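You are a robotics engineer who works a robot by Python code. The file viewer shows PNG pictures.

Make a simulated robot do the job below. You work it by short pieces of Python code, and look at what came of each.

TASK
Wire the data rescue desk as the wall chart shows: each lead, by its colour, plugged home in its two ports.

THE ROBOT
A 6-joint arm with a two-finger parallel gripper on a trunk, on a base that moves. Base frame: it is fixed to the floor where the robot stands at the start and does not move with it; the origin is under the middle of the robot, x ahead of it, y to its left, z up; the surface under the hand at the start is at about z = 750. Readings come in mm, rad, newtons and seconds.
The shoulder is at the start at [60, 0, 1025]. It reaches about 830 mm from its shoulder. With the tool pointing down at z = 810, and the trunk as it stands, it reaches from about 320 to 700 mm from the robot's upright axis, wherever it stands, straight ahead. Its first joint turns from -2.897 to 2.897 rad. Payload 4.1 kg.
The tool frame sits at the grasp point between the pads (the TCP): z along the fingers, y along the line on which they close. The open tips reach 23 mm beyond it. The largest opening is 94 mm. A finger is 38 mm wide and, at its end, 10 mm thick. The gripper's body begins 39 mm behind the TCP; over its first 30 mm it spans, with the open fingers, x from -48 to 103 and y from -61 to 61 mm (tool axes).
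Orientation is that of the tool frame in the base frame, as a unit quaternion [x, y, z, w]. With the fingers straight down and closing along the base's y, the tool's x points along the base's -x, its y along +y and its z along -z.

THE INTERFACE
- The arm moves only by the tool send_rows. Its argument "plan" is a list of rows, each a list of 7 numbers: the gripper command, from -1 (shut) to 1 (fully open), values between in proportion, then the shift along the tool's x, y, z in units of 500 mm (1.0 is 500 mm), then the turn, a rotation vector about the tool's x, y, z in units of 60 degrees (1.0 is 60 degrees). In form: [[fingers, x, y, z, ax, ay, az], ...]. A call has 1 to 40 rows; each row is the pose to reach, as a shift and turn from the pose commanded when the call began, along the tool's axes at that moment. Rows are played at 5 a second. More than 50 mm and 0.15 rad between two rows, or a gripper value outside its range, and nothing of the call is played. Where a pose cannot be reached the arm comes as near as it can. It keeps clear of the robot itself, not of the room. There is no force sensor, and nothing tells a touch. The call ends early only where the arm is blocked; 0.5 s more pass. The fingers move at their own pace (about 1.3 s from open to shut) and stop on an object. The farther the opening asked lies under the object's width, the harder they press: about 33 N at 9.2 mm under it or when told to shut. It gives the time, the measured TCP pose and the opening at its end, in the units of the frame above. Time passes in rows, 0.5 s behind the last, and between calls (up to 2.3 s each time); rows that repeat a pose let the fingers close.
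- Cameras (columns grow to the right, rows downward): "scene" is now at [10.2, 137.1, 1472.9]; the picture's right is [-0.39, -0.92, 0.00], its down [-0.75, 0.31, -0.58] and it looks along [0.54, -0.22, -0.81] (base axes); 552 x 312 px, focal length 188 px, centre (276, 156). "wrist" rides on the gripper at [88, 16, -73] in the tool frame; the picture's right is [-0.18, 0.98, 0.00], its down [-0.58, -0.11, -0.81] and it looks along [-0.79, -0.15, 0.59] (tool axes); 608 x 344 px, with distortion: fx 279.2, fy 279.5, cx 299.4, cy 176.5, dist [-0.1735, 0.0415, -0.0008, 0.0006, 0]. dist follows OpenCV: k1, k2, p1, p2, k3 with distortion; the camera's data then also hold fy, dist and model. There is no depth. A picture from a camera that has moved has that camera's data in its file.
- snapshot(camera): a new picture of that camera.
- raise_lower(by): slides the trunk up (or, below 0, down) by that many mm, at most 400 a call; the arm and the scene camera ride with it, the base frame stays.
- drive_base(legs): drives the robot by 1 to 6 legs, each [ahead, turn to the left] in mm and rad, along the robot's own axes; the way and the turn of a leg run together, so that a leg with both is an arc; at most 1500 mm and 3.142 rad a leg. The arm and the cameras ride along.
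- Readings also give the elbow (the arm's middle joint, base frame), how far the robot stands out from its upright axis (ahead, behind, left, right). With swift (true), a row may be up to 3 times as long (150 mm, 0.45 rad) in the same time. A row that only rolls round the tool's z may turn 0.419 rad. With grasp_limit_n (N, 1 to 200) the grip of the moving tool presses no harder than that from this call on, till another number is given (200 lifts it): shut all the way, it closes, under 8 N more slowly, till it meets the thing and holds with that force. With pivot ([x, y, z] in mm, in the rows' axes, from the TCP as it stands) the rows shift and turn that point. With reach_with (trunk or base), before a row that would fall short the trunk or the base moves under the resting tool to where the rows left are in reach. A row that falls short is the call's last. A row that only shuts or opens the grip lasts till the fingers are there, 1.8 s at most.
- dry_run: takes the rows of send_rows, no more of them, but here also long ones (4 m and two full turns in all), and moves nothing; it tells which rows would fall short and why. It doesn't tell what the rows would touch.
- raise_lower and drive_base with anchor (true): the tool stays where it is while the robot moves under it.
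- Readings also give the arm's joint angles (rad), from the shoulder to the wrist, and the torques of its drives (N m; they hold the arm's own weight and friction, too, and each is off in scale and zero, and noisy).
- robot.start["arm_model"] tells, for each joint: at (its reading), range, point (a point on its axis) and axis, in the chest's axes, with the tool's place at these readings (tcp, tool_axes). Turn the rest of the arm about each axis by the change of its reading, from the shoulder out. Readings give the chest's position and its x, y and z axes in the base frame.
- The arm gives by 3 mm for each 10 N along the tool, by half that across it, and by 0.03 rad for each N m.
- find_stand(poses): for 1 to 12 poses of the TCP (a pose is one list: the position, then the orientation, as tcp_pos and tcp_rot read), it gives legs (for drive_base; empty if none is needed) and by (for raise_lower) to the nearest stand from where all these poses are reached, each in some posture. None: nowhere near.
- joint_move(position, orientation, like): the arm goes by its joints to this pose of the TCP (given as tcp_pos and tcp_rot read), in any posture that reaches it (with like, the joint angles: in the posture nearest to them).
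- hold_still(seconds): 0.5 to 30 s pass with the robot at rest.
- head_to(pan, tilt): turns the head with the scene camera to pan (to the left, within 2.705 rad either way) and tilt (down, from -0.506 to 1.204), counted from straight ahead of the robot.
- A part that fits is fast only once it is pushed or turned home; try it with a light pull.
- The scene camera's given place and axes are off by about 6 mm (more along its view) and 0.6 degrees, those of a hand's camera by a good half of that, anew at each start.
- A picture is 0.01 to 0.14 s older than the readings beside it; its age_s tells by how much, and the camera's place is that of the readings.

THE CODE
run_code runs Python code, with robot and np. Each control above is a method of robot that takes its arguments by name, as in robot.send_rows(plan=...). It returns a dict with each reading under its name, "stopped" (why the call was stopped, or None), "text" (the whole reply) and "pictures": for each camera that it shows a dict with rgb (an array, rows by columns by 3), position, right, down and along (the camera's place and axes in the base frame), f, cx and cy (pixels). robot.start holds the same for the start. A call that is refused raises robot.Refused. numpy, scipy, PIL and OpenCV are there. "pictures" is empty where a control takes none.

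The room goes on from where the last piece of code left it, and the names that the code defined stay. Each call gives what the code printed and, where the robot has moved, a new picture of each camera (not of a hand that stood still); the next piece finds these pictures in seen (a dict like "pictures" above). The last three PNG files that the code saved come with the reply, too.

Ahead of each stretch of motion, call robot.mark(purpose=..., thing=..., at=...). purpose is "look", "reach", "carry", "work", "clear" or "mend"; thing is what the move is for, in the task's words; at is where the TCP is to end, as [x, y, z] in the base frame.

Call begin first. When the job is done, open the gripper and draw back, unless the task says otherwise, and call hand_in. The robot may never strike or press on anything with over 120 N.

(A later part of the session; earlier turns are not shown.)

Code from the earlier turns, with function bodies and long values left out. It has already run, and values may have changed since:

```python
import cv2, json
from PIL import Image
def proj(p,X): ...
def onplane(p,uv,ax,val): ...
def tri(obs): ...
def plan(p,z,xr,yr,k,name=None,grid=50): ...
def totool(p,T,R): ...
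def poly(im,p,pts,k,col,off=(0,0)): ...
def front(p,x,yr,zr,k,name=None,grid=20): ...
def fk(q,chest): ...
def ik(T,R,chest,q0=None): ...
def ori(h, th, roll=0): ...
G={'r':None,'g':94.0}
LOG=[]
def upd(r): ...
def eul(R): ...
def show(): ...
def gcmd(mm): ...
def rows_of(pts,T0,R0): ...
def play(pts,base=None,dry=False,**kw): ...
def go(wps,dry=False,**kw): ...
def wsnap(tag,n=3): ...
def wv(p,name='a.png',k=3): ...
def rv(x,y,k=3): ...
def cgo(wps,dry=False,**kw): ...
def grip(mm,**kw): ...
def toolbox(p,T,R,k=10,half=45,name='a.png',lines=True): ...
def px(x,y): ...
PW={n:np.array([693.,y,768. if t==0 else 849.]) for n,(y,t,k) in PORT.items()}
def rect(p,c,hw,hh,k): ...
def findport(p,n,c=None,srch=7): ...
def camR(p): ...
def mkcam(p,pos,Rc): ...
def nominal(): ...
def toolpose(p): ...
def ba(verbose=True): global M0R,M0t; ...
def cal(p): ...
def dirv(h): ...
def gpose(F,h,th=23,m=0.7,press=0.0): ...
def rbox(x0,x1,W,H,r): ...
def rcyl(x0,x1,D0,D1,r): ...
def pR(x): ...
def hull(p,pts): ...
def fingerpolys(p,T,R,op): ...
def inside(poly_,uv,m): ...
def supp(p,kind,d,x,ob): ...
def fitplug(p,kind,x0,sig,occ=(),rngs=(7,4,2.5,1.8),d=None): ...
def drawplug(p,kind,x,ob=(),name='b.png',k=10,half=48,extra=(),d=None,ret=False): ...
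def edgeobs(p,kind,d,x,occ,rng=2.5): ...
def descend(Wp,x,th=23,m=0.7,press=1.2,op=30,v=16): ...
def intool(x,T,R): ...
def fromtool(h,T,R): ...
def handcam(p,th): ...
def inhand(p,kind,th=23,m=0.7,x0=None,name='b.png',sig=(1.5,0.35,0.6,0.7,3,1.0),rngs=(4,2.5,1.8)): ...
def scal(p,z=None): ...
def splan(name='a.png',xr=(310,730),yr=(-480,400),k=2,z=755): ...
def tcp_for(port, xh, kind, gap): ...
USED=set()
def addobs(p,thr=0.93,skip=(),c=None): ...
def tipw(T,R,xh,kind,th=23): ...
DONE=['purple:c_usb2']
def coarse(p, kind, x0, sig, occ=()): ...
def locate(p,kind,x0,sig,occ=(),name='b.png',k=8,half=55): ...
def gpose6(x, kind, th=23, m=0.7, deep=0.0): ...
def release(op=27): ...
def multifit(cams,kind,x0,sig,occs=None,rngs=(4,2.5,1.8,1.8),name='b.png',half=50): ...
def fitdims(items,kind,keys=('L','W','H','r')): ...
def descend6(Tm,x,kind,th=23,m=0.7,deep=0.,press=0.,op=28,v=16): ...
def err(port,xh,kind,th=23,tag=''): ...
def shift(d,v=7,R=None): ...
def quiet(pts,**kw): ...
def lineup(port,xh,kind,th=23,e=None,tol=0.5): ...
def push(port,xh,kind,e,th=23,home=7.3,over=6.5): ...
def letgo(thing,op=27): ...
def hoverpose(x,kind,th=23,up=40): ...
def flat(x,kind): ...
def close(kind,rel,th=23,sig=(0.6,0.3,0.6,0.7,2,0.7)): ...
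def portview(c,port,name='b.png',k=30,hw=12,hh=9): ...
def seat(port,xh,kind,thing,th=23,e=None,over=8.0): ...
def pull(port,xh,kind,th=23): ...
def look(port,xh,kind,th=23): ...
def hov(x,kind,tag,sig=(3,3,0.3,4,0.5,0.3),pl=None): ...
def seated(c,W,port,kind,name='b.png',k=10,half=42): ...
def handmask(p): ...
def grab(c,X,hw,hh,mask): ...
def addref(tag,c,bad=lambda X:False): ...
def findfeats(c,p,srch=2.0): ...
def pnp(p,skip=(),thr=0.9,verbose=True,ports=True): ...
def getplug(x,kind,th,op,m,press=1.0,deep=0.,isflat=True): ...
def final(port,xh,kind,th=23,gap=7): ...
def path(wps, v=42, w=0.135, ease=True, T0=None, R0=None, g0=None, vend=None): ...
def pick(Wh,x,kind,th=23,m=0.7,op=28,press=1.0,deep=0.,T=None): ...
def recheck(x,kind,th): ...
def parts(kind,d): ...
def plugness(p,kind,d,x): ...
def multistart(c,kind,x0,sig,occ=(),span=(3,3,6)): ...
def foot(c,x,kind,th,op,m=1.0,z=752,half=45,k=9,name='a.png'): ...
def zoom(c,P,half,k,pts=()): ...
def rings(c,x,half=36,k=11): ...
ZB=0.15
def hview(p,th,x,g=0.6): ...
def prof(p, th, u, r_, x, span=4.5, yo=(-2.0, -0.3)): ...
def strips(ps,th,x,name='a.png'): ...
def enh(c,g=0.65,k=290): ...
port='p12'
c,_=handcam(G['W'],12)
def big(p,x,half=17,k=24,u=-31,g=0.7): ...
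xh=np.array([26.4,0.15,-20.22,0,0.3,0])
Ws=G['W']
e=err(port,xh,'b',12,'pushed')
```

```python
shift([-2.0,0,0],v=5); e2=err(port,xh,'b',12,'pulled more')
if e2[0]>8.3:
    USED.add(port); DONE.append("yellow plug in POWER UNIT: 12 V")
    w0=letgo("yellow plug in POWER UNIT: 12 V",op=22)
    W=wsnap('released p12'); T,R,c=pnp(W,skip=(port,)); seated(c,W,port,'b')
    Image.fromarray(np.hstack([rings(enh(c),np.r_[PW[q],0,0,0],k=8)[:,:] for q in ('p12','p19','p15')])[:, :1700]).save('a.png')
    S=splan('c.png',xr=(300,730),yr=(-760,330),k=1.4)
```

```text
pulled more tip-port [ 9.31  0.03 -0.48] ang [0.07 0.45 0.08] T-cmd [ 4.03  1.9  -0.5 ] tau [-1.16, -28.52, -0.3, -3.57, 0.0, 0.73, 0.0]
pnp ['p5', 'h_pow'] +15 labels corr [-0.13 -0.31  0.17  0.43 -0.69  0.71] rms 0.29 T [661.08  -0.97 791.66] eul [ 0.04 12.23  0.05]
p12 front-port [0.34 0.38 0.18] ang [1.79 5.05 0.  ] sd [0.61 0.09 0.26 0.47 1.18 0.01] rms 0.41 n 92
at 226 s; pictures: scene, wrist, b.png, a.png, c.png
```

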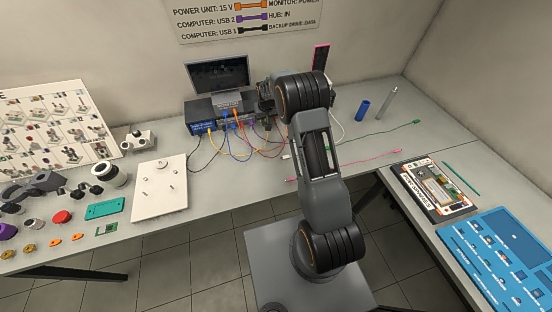

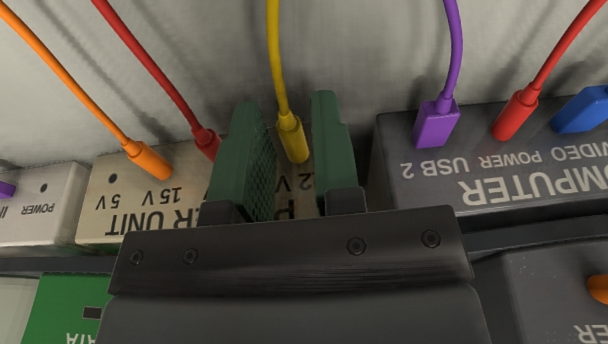

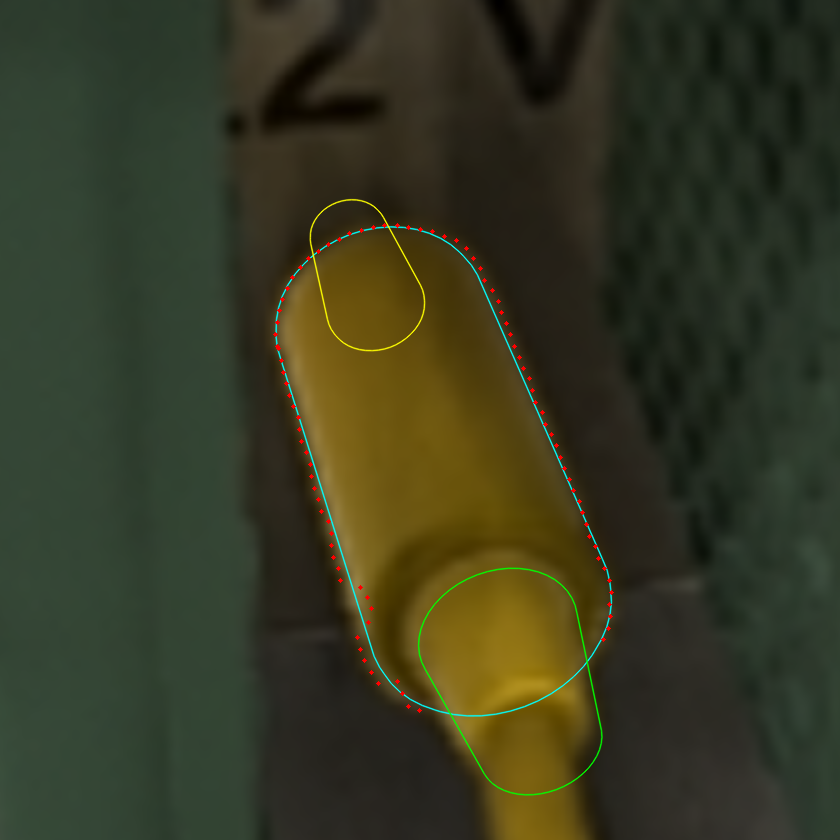

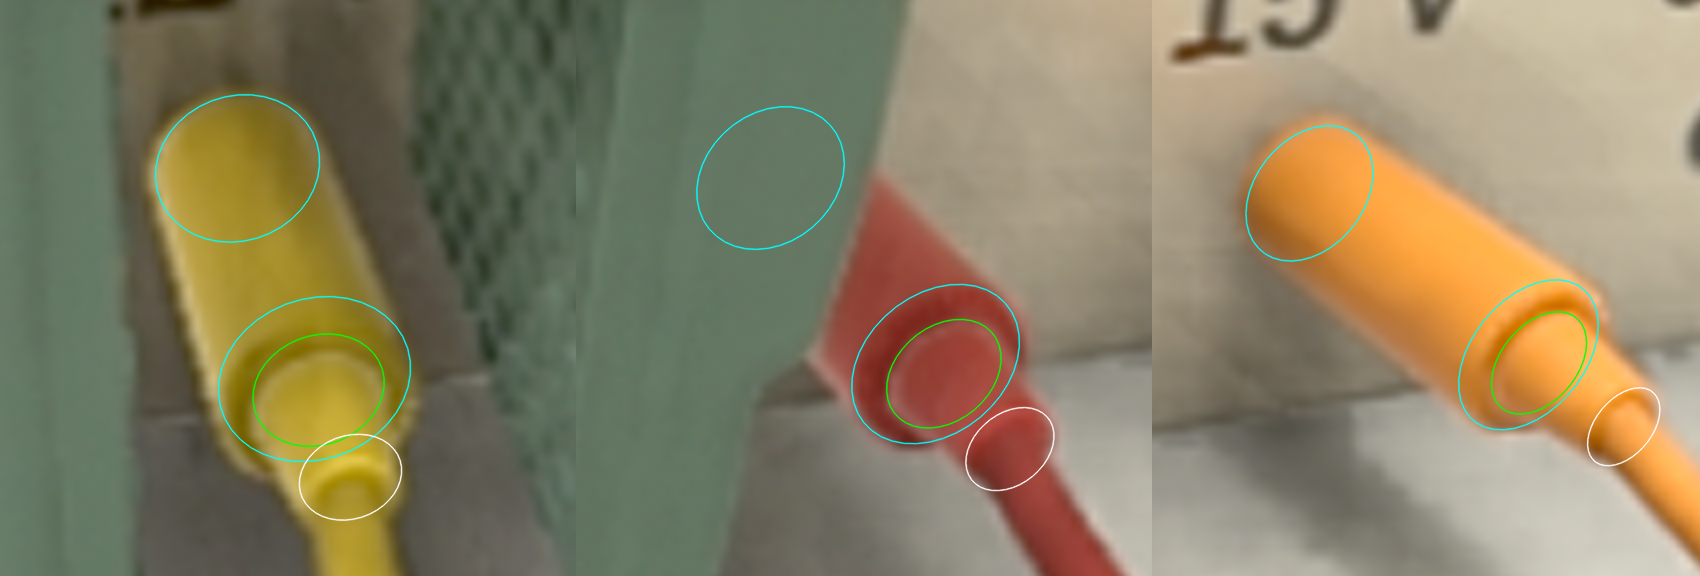

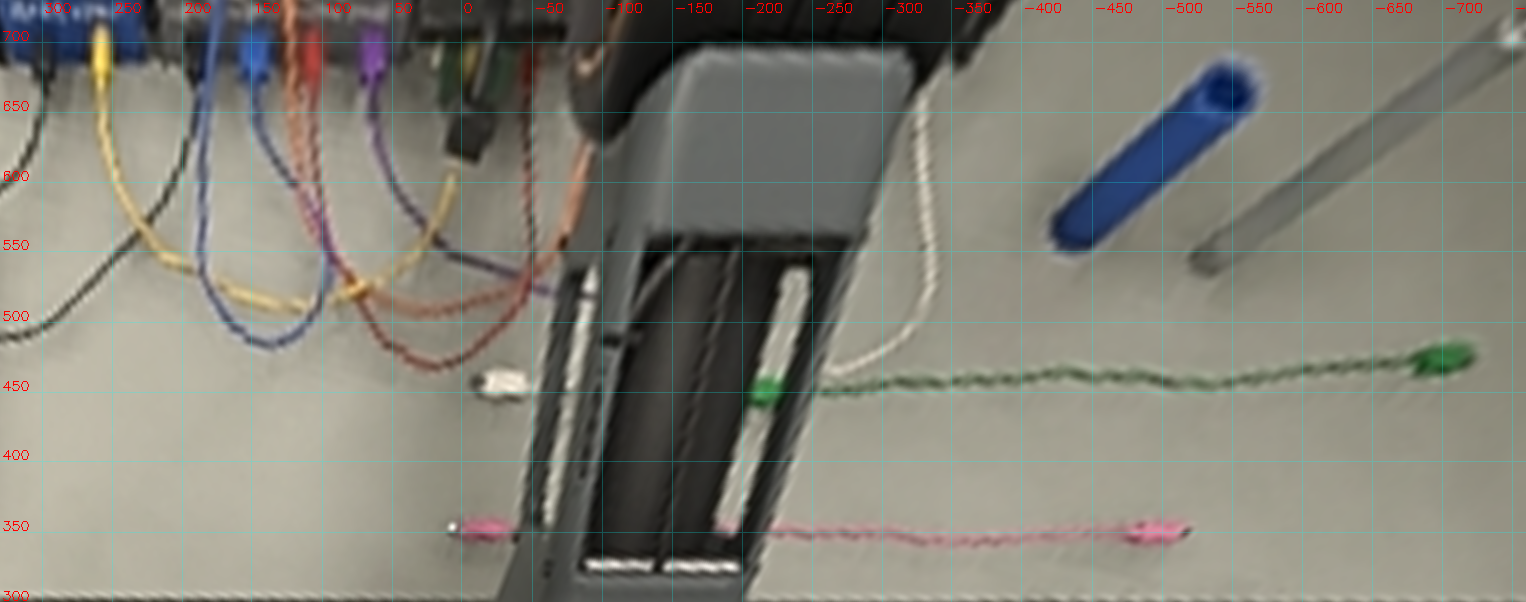

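```python
xp=flat([351,-511,0,-88],'b'); Th,Rh=hoverpose(xp,'b',12)
robot.mark(purpose="reach",thing="pink lead's plug",at=list(Th))
wp=[w0,(np.array([590,-35,858.]),ori(-6,12),22),(np.array([455,-260,885.]),ori(-50,12),22),(Th+[14,50,28],ori(-82,12),22),(Th+[-1,-1.8,-0.3],Rh,22)]
cgo(wp,dry=True); cgo(wp)
x=hov(xp,'b','pink R')
```

```text
every row is in reach
t 229.8 tcp [349.8, -484.9, 816.8] h/tilt/roll [-88.01  11.78   0.36] open 21.7 q [1.056, 0.672, 0.0, 1.539, -0.129, 0.747, 0.567] chest [34.2, -0.5, 939.5] stopped None
plug [ 350.89 -509.13  755.87  -89.98    0.22    0.  ] sd [0.16 0.36 0.28 0.38 0.48 0.01] rms 0.27 n 87
at 230 s; pictures: scene, wrist, c.png, a.png
```

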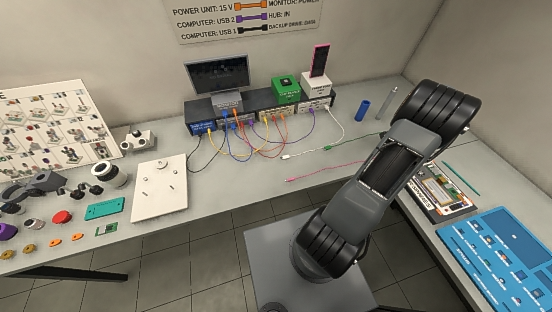

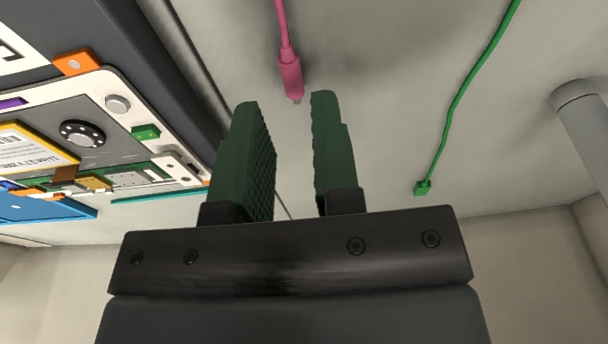

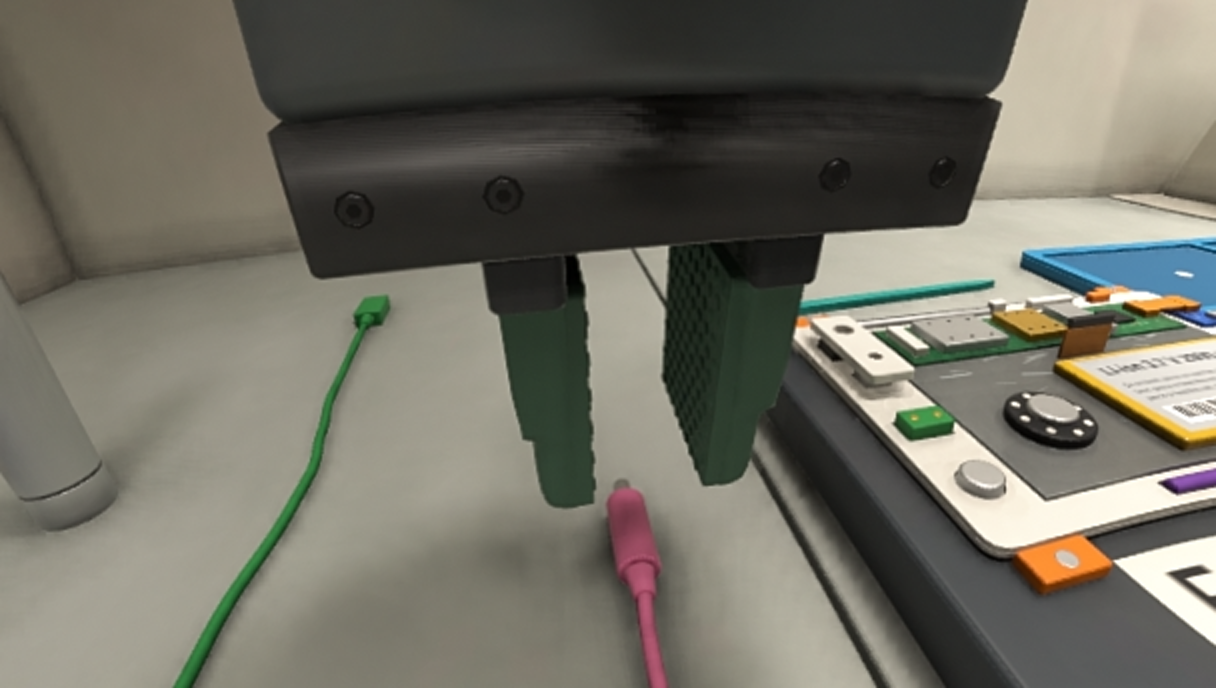

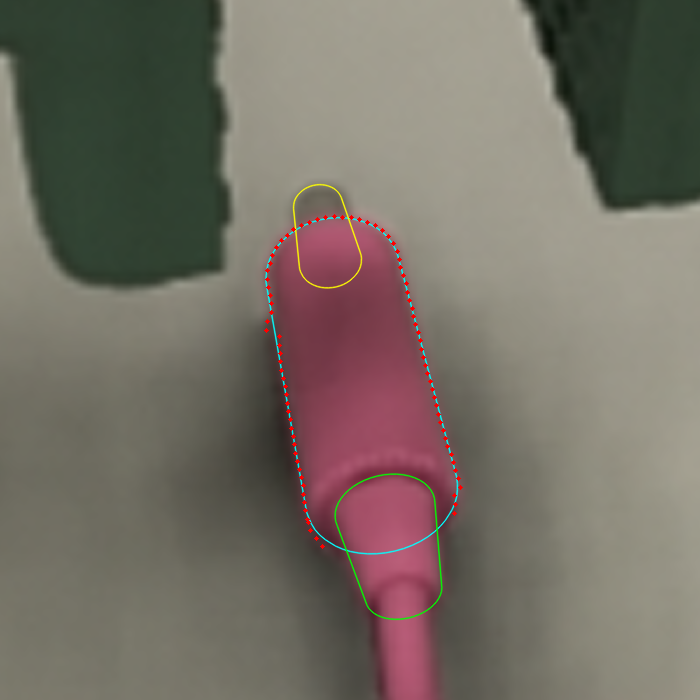

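```python
xh=getplug(x,'b',12,22,1.7); print(G['T'],G['T']-G['cT'],eul(G['R']))
if xh is not None: Image.fromarray(hview(G['Wg'],12,xh)).save('a.png')
```

```text
down: T [ 351.23 -482.53  776.72] target [ 350.88 -484.07  776.45] plug [ 350.44 -508.18  756.3   -91.18    0.73   -0.  ] rel [ 25.59  -1.01 -20.49] rms 0.44 open 21.7
opening 9.7
in hand [ 25.39   0.08 -20.49   0.     0.01  -0.  ] (expected [ 25.43   0.1  -20.39] ) sd [0.39 0.22 0.3  0.6  0.8  0.01] rms 0.50 n 6
[ 350.2 -482.3  776.5] [0.1  2.96 1.66] [-89.81  12.26   0.22]
at 232 s; pictures: scene, wrist, b.png, a.png
```

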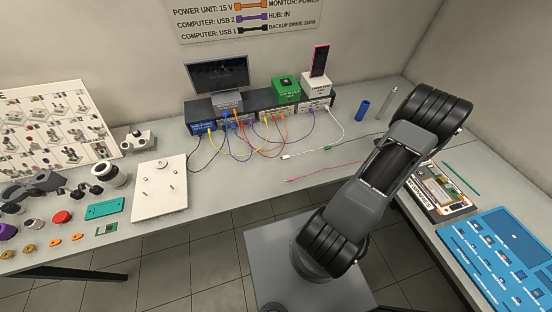

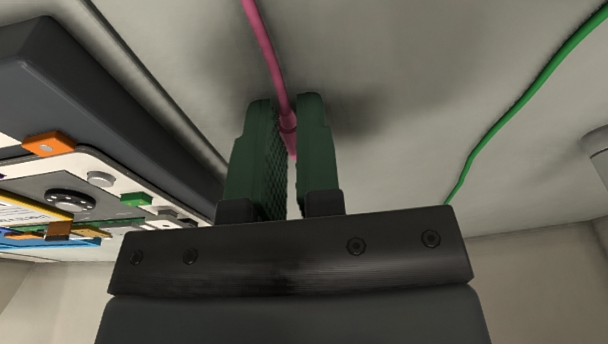

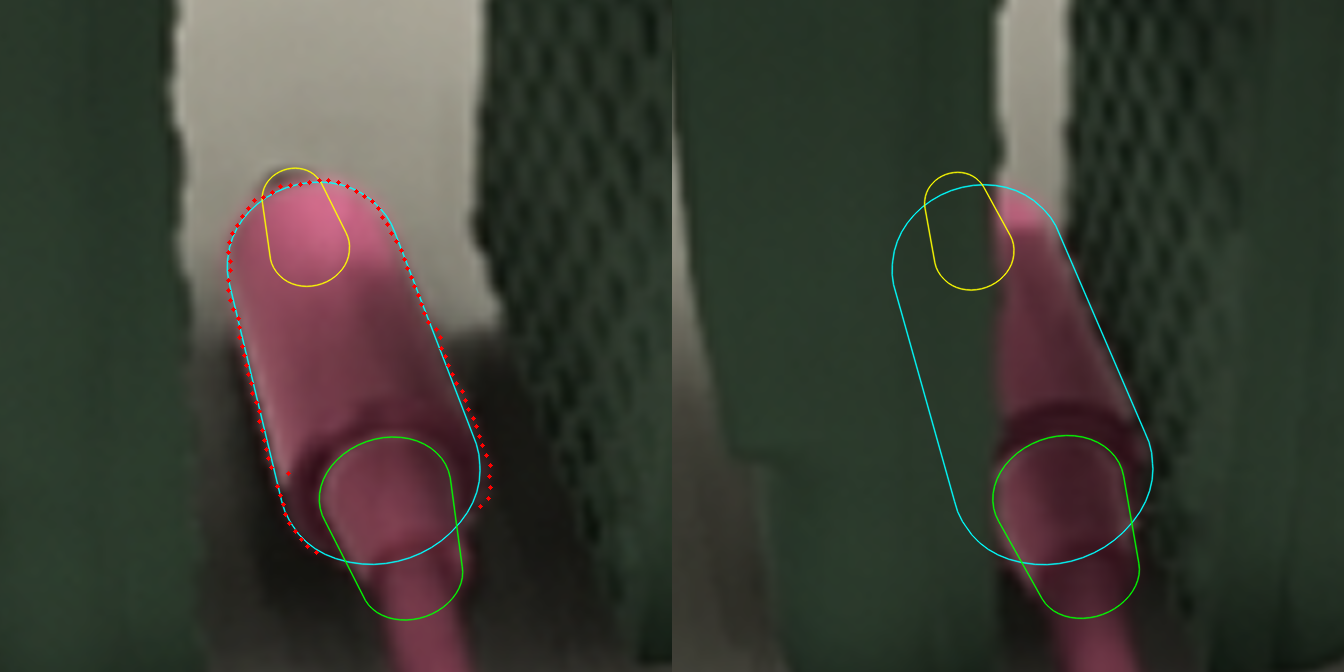

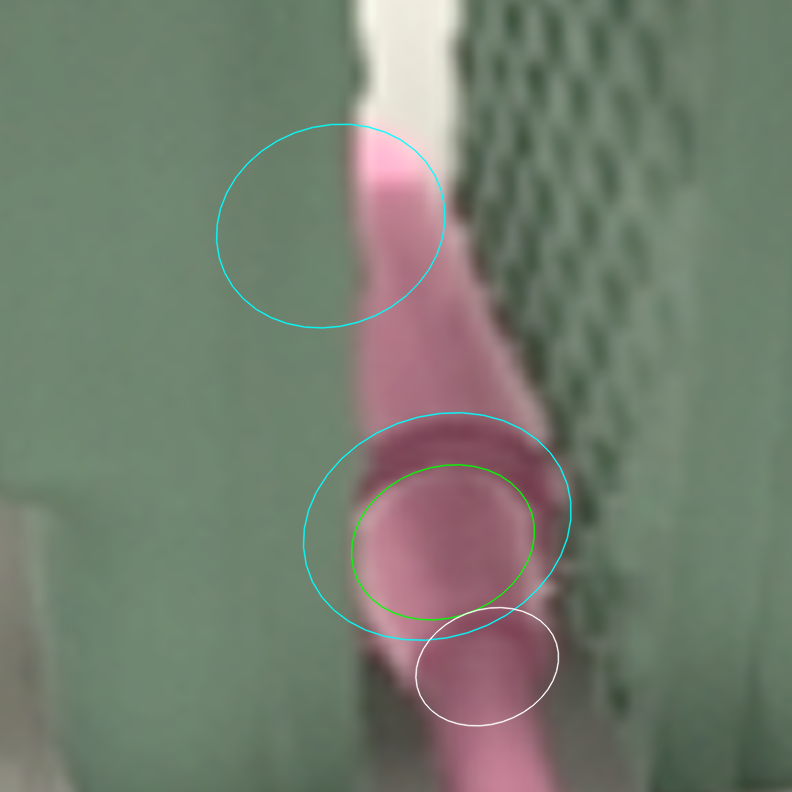

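```python
xh=np.array([25.4,0.15,-20.55,0,0,0]); port='h_pow'
robot.mark(purpose="carry",thing="pink plug to HUB: POWER",at=list(tcp_for(port,xh,'b',7)))
fin=[(p+[-1,-0.5,0],R_,g) for p,R_,g in final(port,xh,'b',12,gap=7.5)]
wp=[(G['cT']+[2,4,42],G['cR'],0),(np.array([395,-375,890.]),ori(-66,12),0),(np.array([485,-245,900.]),ori(-26,12),0),(np.array([562,-200,850.]),ori(-4,12),0),(np.array([604,-195.5,806.]),ori(0,12),0)]+fin
cgo(wp,dry=True); cgo(wp)
e=look(port,xh,'b',12)
Image.fromarray(np.hstack([hview(p,12,xh)[:,200:700] for p in (G['Wg'],G['W'])])).save('a.png')
```

```text
every row is in reach
t 235.9 tcp [648.2, -194.3, 793.8] h/tilt/roll [-0.   11.93  0.  ] open 9.7 q [0.36, 0.82, 0.0, 1.351, 0.101, 0.777, -0.424] chest [34.3, -0.3, 939.5] stopped None
standoff tip-port [-7.04 -1.01  1.14] ang [ 0.11 -0.   -0.05] T-cmd [1.46 0.74 1.14] tau [0.04, -29.12, -0.32, -4.42, 0.21, -0.43, 0.0]
pnp ['p5', 'h_out1'] +13 labels corr [-0.19  0.01 -0.51  0.62  0.18  1.95] rms 0.26 T [ 647.74 -195.04  793.29] eul [ 0.11 12.   -0.05]
in hand [ 25.48   0.5  -21.36  -0.16  -0.27   0.01] (expected [ 25.4    0.15 -20.55] ) sd [0.38 0.16 0.34 0.47 1.82 0.5 ] rms 0.58 n 12
at 236 s; pictures: scene, wrist, b.png, a.png
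```

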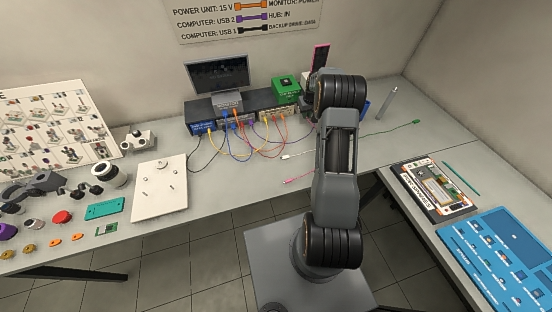

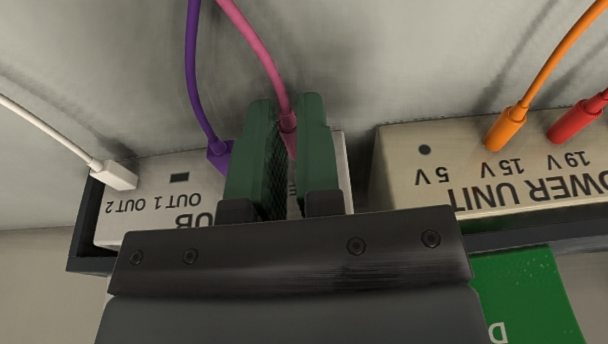

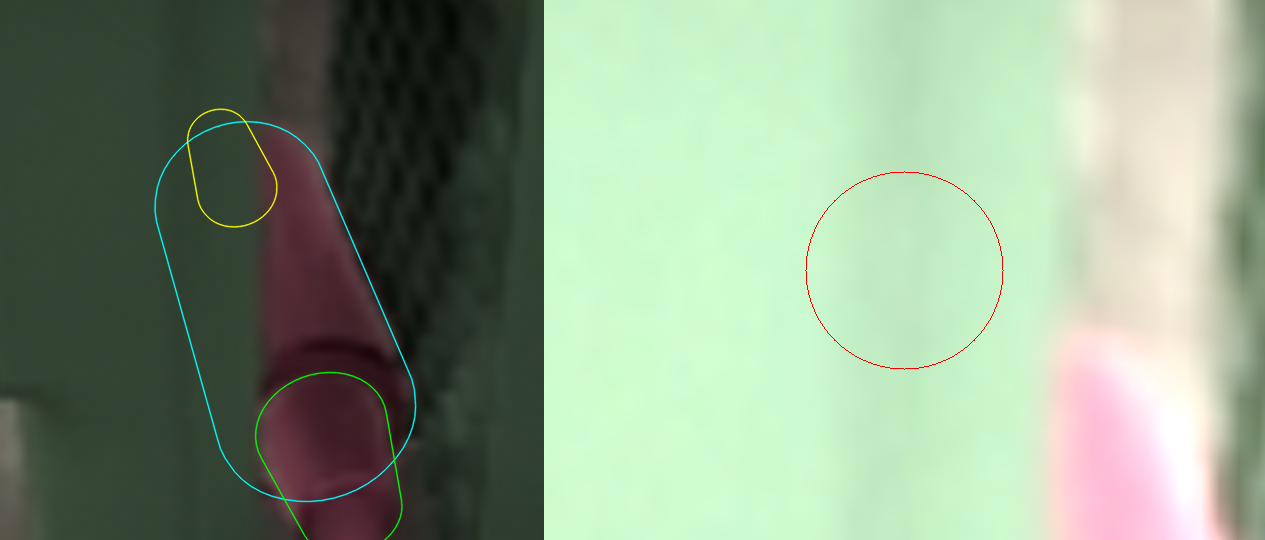

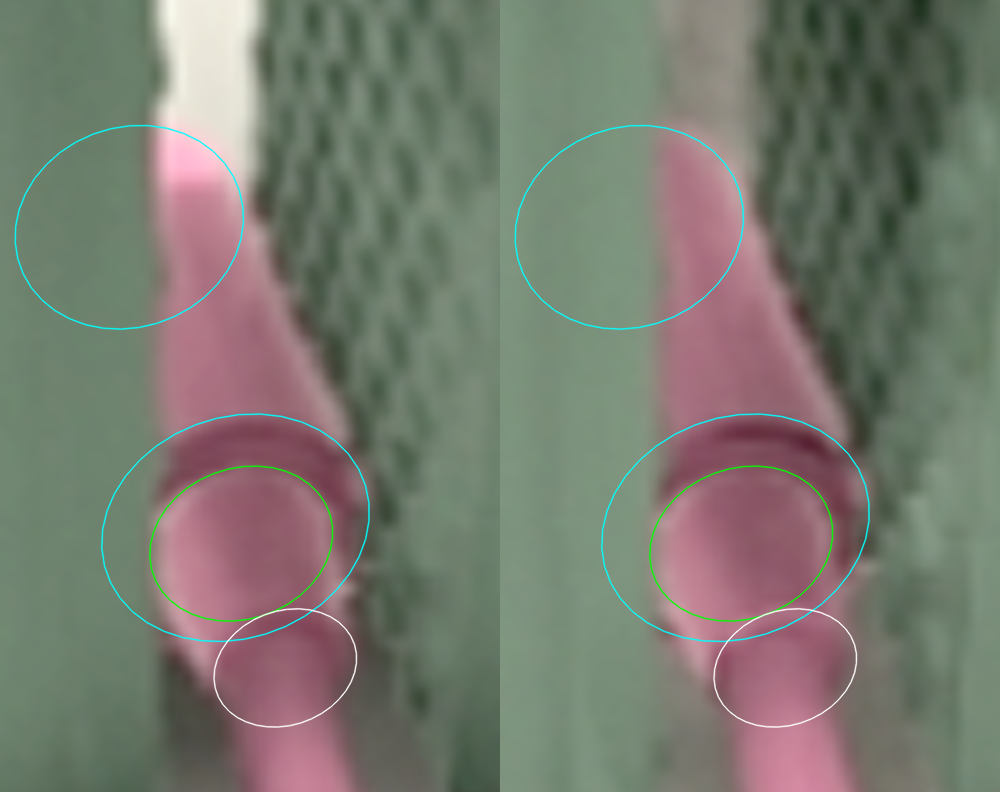

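```python
def pull(port,xh,kind,th=23):
    shift([-(G['cT'][0]-G['T'][0])-4.0,0,0.2],v=5); return err(port,xh,kind,th,'pulled')
xh=np.array([25.3,0.1,-20.65,0,0,0]); e=e+[-0.1,-0.05,-0.1]; Ws=G['W']
ok=seat(port,xh,'b',"pink plug in HUB: POWER",th=12,e=e)
Image.fromarray(np.hstack([hview(p,12,xh)[:,320:610] for p in [Ws]+LOG[-3:]])).save('a.png')
```

```text
lined tip-port [-2.28 -0.06  0.26] ang [-0.09  0.   -0.09] T-cmd [1.68 0.81 1.24] tau [-0.36, -28.83, -0.26, -4.55, 0.06, -0.43, 0.02]
pushed tip-port [ 7.42 -0.12  0.53] ang [-0.14 -0.97  0.06] T-cmd [-6.85  0.68  2.37] tau [-6.63, -29.74, -0.35, -8.67, 1.56, -5.28, 0.04]
pulled tip-port [ 7.41 -0.08  0.56] ang [-0.18  0.29 -0.21] T-cmd [4.08 0.85 1.46] tau [-0.19, -26.7, -0.26, -3.35, 0.23, 0.87, -0.09]
HOLDS
at 239 s; pictures: scene, wrist, a.png
```

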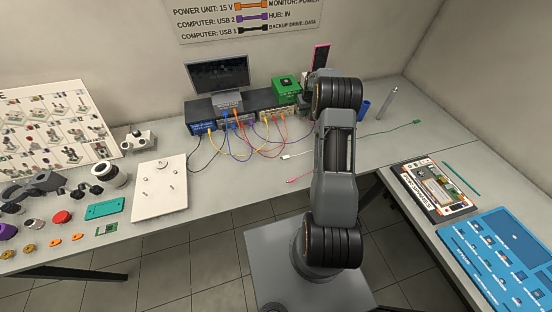

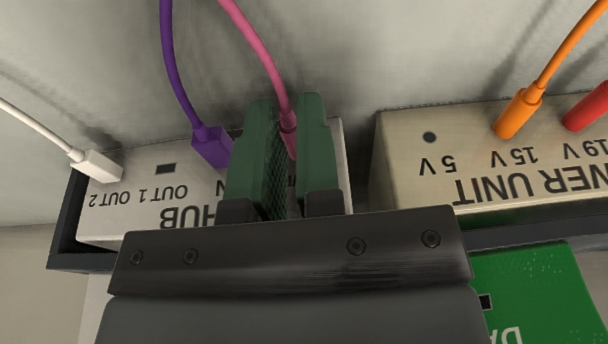

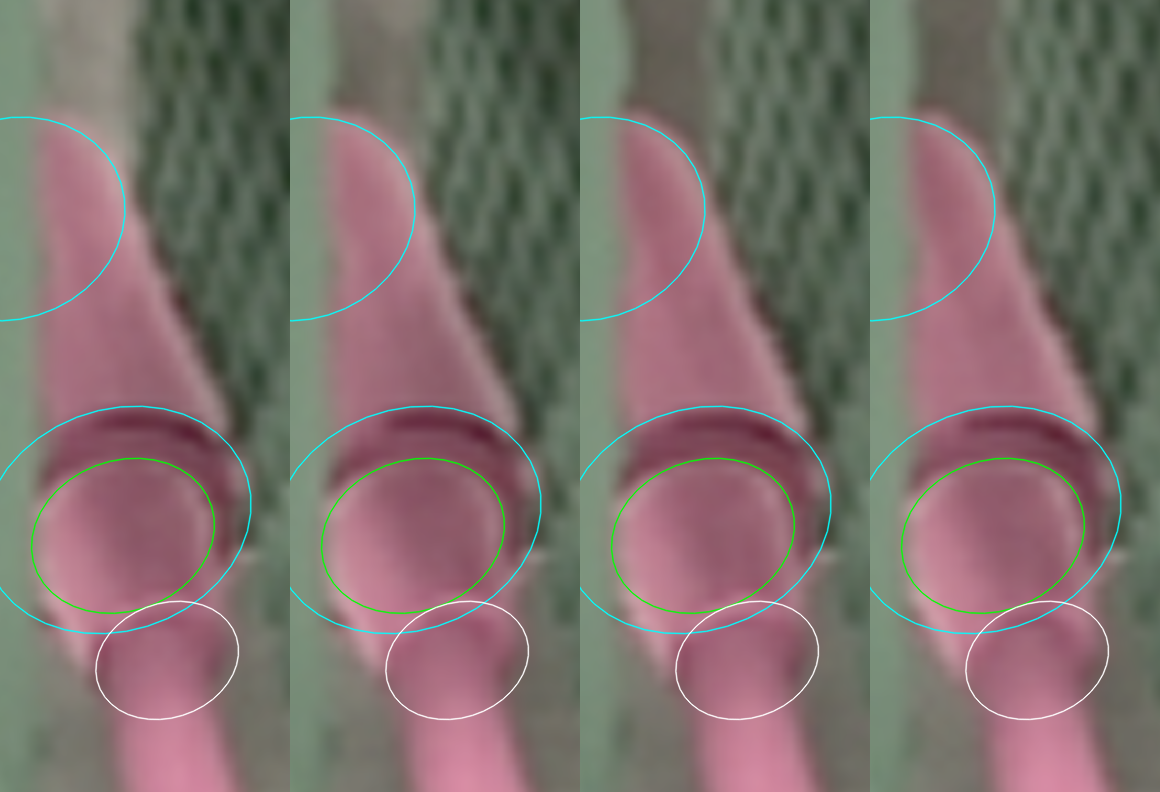

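```python
w0=letgo("pink plug in HUB: POWER",op=22)
W=wsnap('released h_pow'); T,R,c=pnp(W,skip=(port,))
Image.fromarray(rings(enh(c),np.r_[PW[port],0,0,0])).save('a.png')
S=splan('c.png',xr=(300,730),yr=(-420,130),k=2.4)
```

```text
pnp ['p5', 'h_out1'] +13 labels corr [-0.25 -0.39  0.31  1.17 -0.16  0.72] rms 0.32 T [ 660.01 -192.51  792.68] eul [ 0.25 12.22 -0.24]
at 240 s; pictures: scene, wrist, a.png, c.png
```

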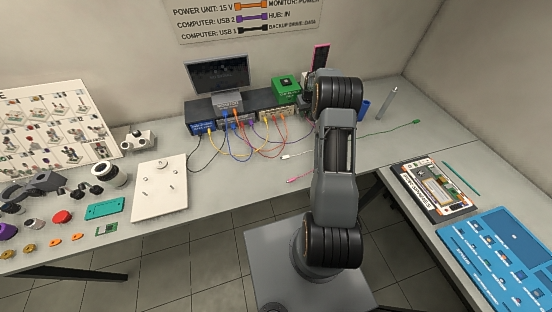

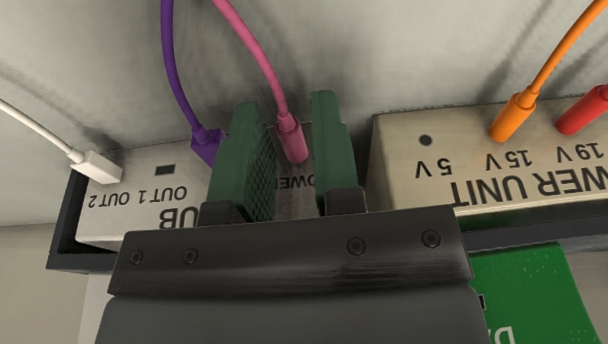

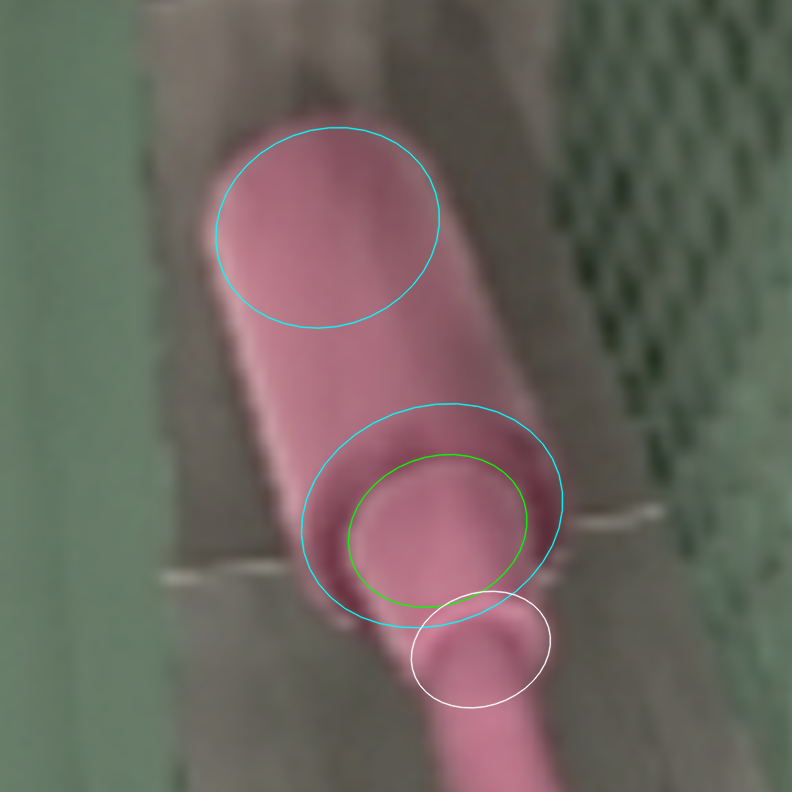

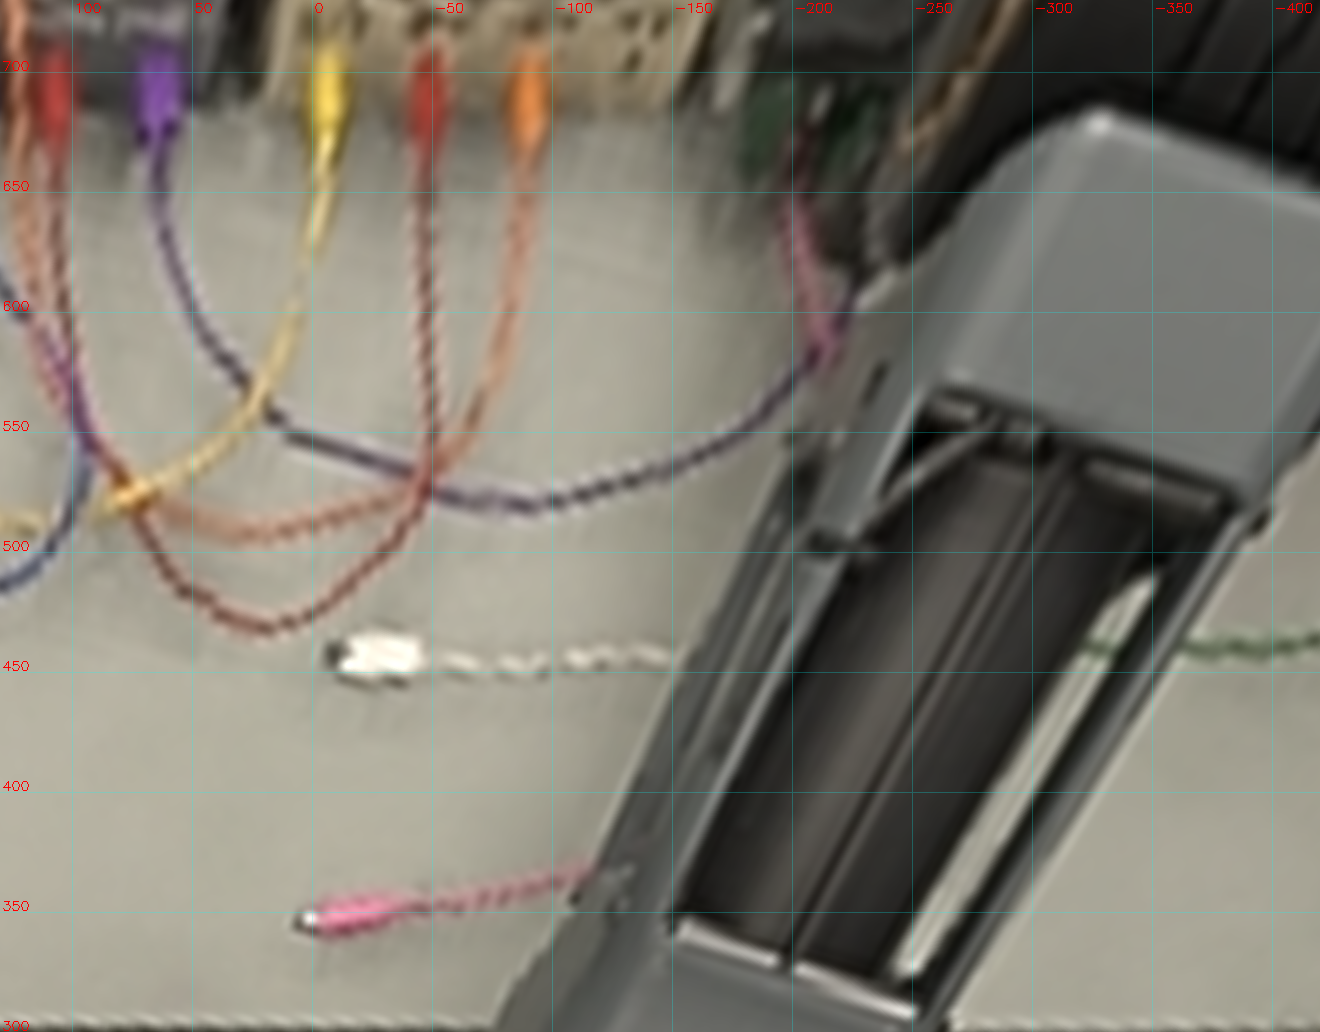

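```python
xp=flat([347,-2.5,0,97],'b'); Th,Rh=hoverpose(xp,'b',23)
wp=[w0,(np.array([590,-185,855.]),ori(6,14),22),(np.array([460,-110,880.]),ori(50,20),22),(Th+[28,-18,26],ori(88,23),22),(Th+[-1,-1.5,-0.3],Rh,22)]
cgo(wp+[(Th+[-4,0,-42],Rh,22)],dry=True)
```

```text
every row is in reach
at 240 s; pictures: scene, wrist
```

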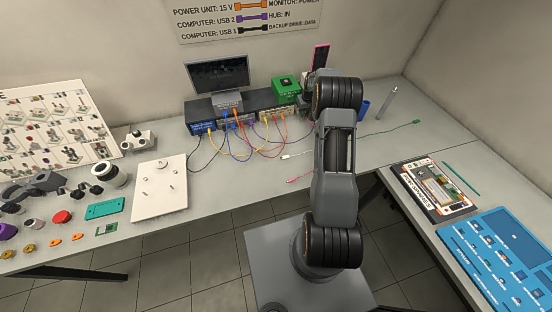

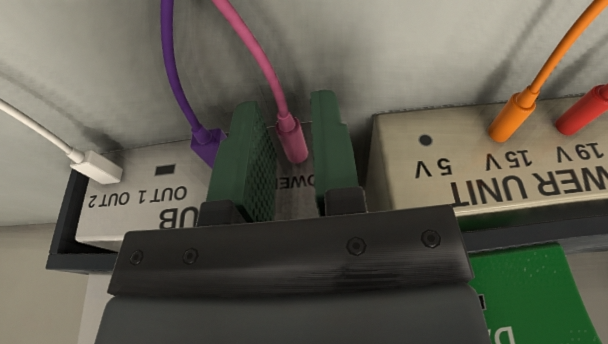

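```python
robot.mark(purpose="reach",thing="pink lead's free plug",at=list(Th))
cgo(wp)
x=hov(xp,'b','pink L')
```

```text
t 243.3 tcp [350.3, -31.2, 819.2] h/tilt/roll [96.69 22.77 -0.44] open 21.5 q [0.365, 0.11, 0.0, 2.468, 0.494, 0.817, -2.443] chest [34.8, -0.3, 940.9] stopped None
plug [345.65  -0.48 755.86  99.11   0.19   0.  ] sd [0.1  0.47 0.28 0.28 0.46 0.01] rms 0.28 n 83
at 243 s; pictures: scene, wrist, c.png, a.png
```

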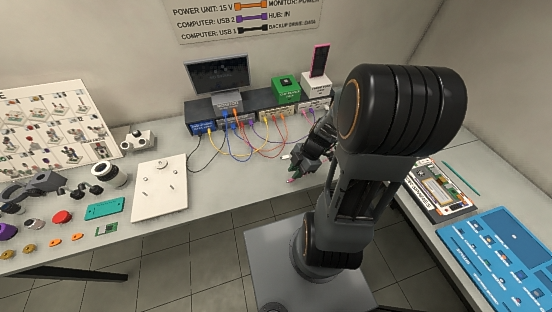

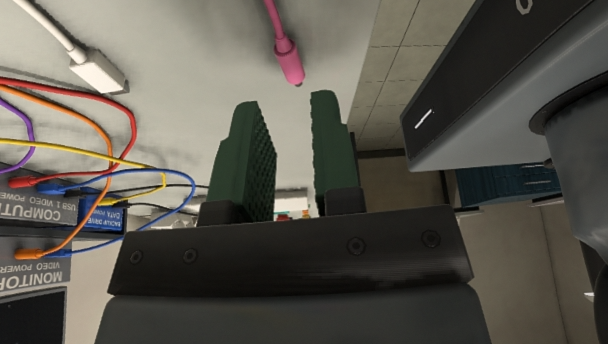

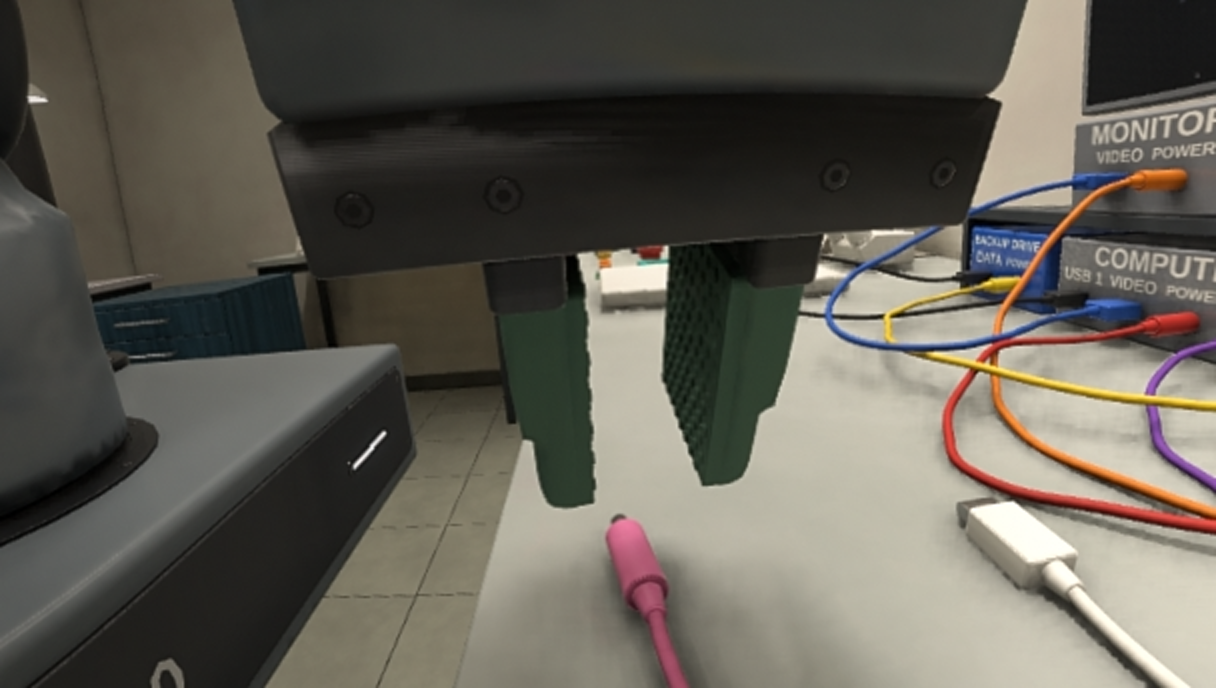

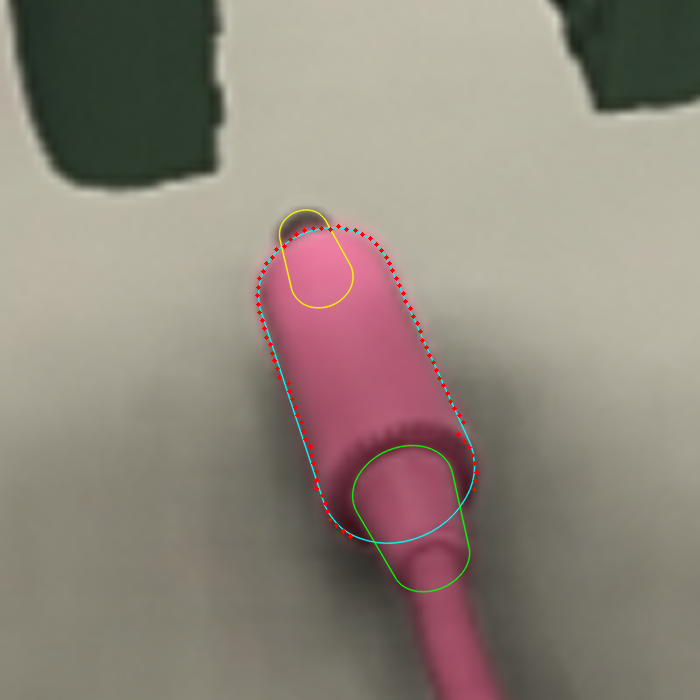

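```python
xh=getplug(x,'b',23,22,0.3); print(G['T'],G['T']-G['cT'],eul(G['R']))
if xh is not None: Image.fromarray(hview(G['Wg'],23,xh)).save('a.png')
```

```text
down: T [349.72 -26.82 778.28] target [349.89 -26.92 778.6 ] plug [344.74  -1.68 755.2   99.25   0.36   0.02] rel [ 25.6    1.   -23.09] rms 0.41 open 21.5
opening 10.3
in hand [ 25.96   0.16 -23.24  -0.09   0.15   0.  ] (expected [ 25.96   0.1  -23.22] ) sd [0.38 0.19 0.23 0.42 0.68 0.01] rms 0.43 n 22
[349.4 -27.  777.8] [-0.06  2.77  1.1 ] [98.94 22.91  0.01]
at 246 s; pictures: scene, wrist, b.png, a.png
```

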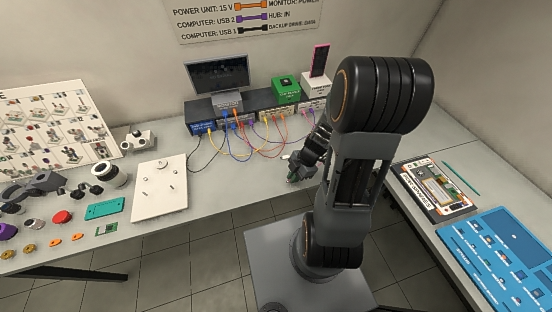

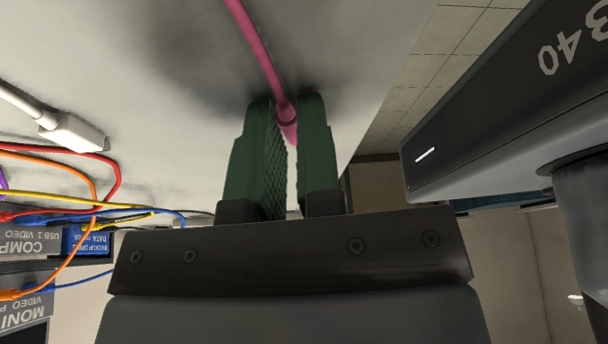

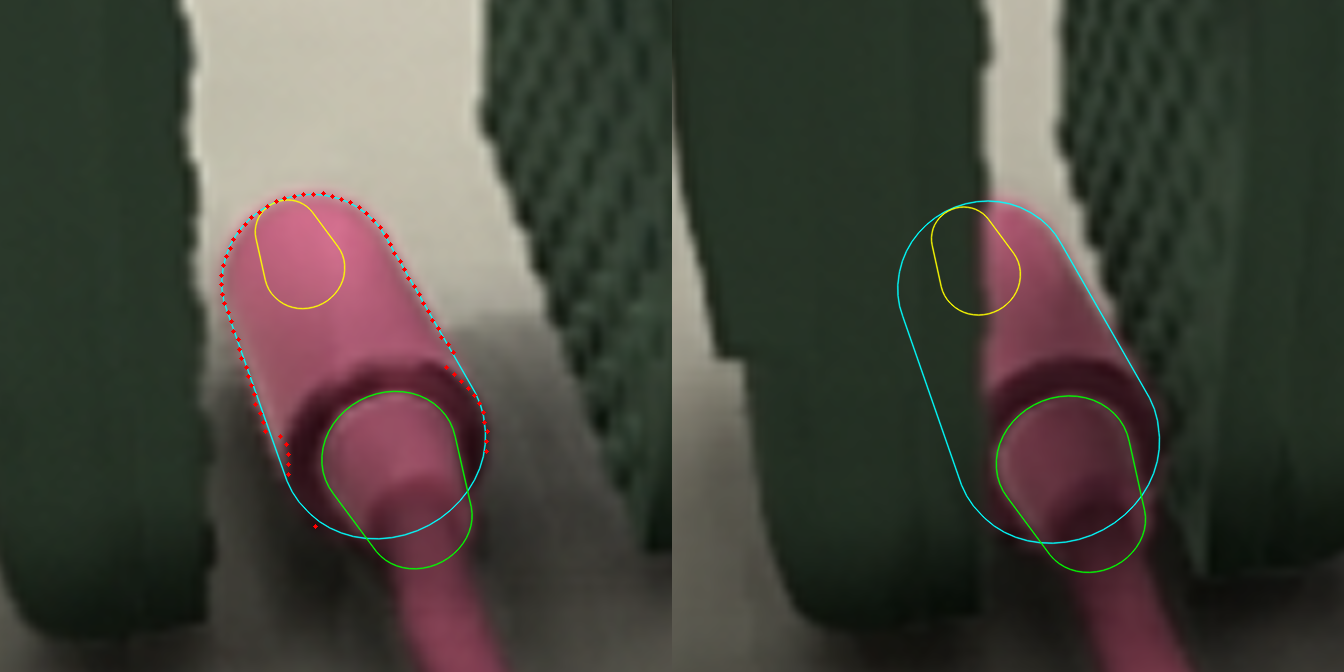

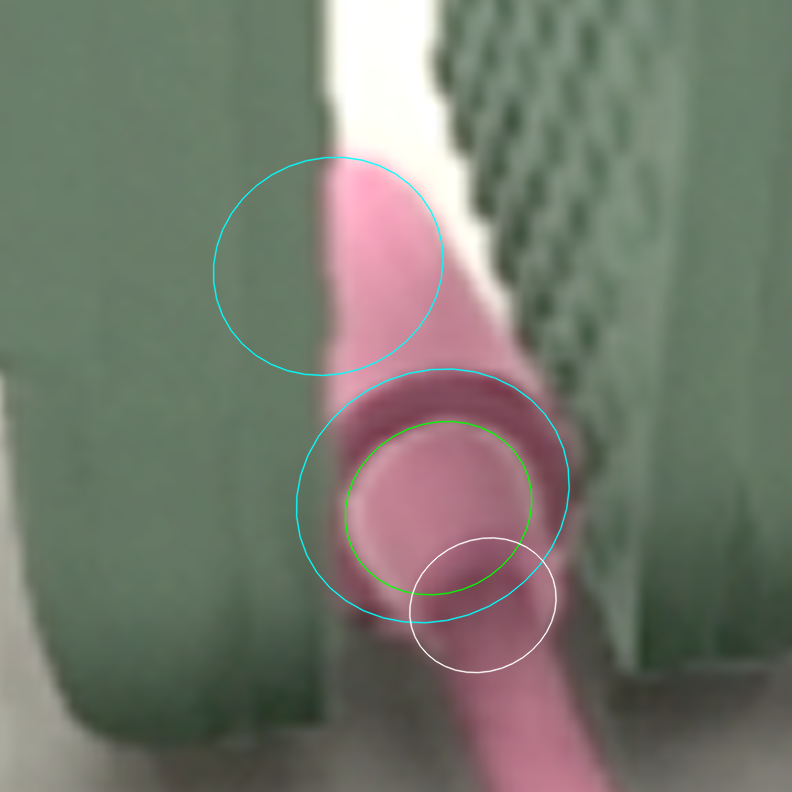

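```python
xh=np.array([26.3,0.12,-23.3,0,0,0]); port='p5'
robot.mark(purpose="carry",thing="pink plug to POWER UNIT: 5 V",at=list(tcp_for(port,xh,'b',7)))
fin=[(p+[-1,-0.2,-0.3],R_,g) for p,R_,g in final(port,xh,'b',23,gap=7.5)]
wp=[(G['cT']+[3,0,42],G['cR'],0),(np.array([405,-45,880.]),ori(74,23),0),(np.array([495,-95,900.]),ori(30,23),0),(np.array([566,-122,852.]),ori(4,23),0),(np.array([604,-126,808.]),ori(0,23),0)]+fin
cgo(wp,dry=True); cgo(wp)
e=look(port,xh,'b',23)
Image.fromarray(np.hstack([hview(p,23,xh)[:,200:700] for p in (G['Wg'],G['W'])])).save('a.png')
```

```text
every row is in reach
t 249.5 tcp [646.0, -124.4, 795.7] h/tilt/roll [-0.14 23.18 -0.09] open 10.3 q [0.253, 0.682, 0.0, 1.63, 0.227, 0.445, -0.438] chest [34.9, -0.3, 940.9] stopped None
standoff tip-port [-7.61 -0.46  1.85] ang [-0.15  0.22 -0.06] T-cmd [0.8  1.15 2.01] tau [-0.46, -26.03, -0.33, -4.32, 0.2, -0.67, -0.05]
pnp ['h_out1'] +17 labels corr [-0.09 -0.65  1.14 -0.66  0.    0.37] rms 0.28 T [ 646.21 -125.14  796.62] eul [-0.15 23.22 -0.06]
in hand [ 26.23   0.04 -23.13   0.26   0.54  -0.  ] (expected [ 26.3    0.12 -23.3 ] ) sd [0.38 0.16 0.23 0.41 1.   0.5 ] rms 0.56 n 24
at 249 s; pictures: scene, wrist, b.png, a.png
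```

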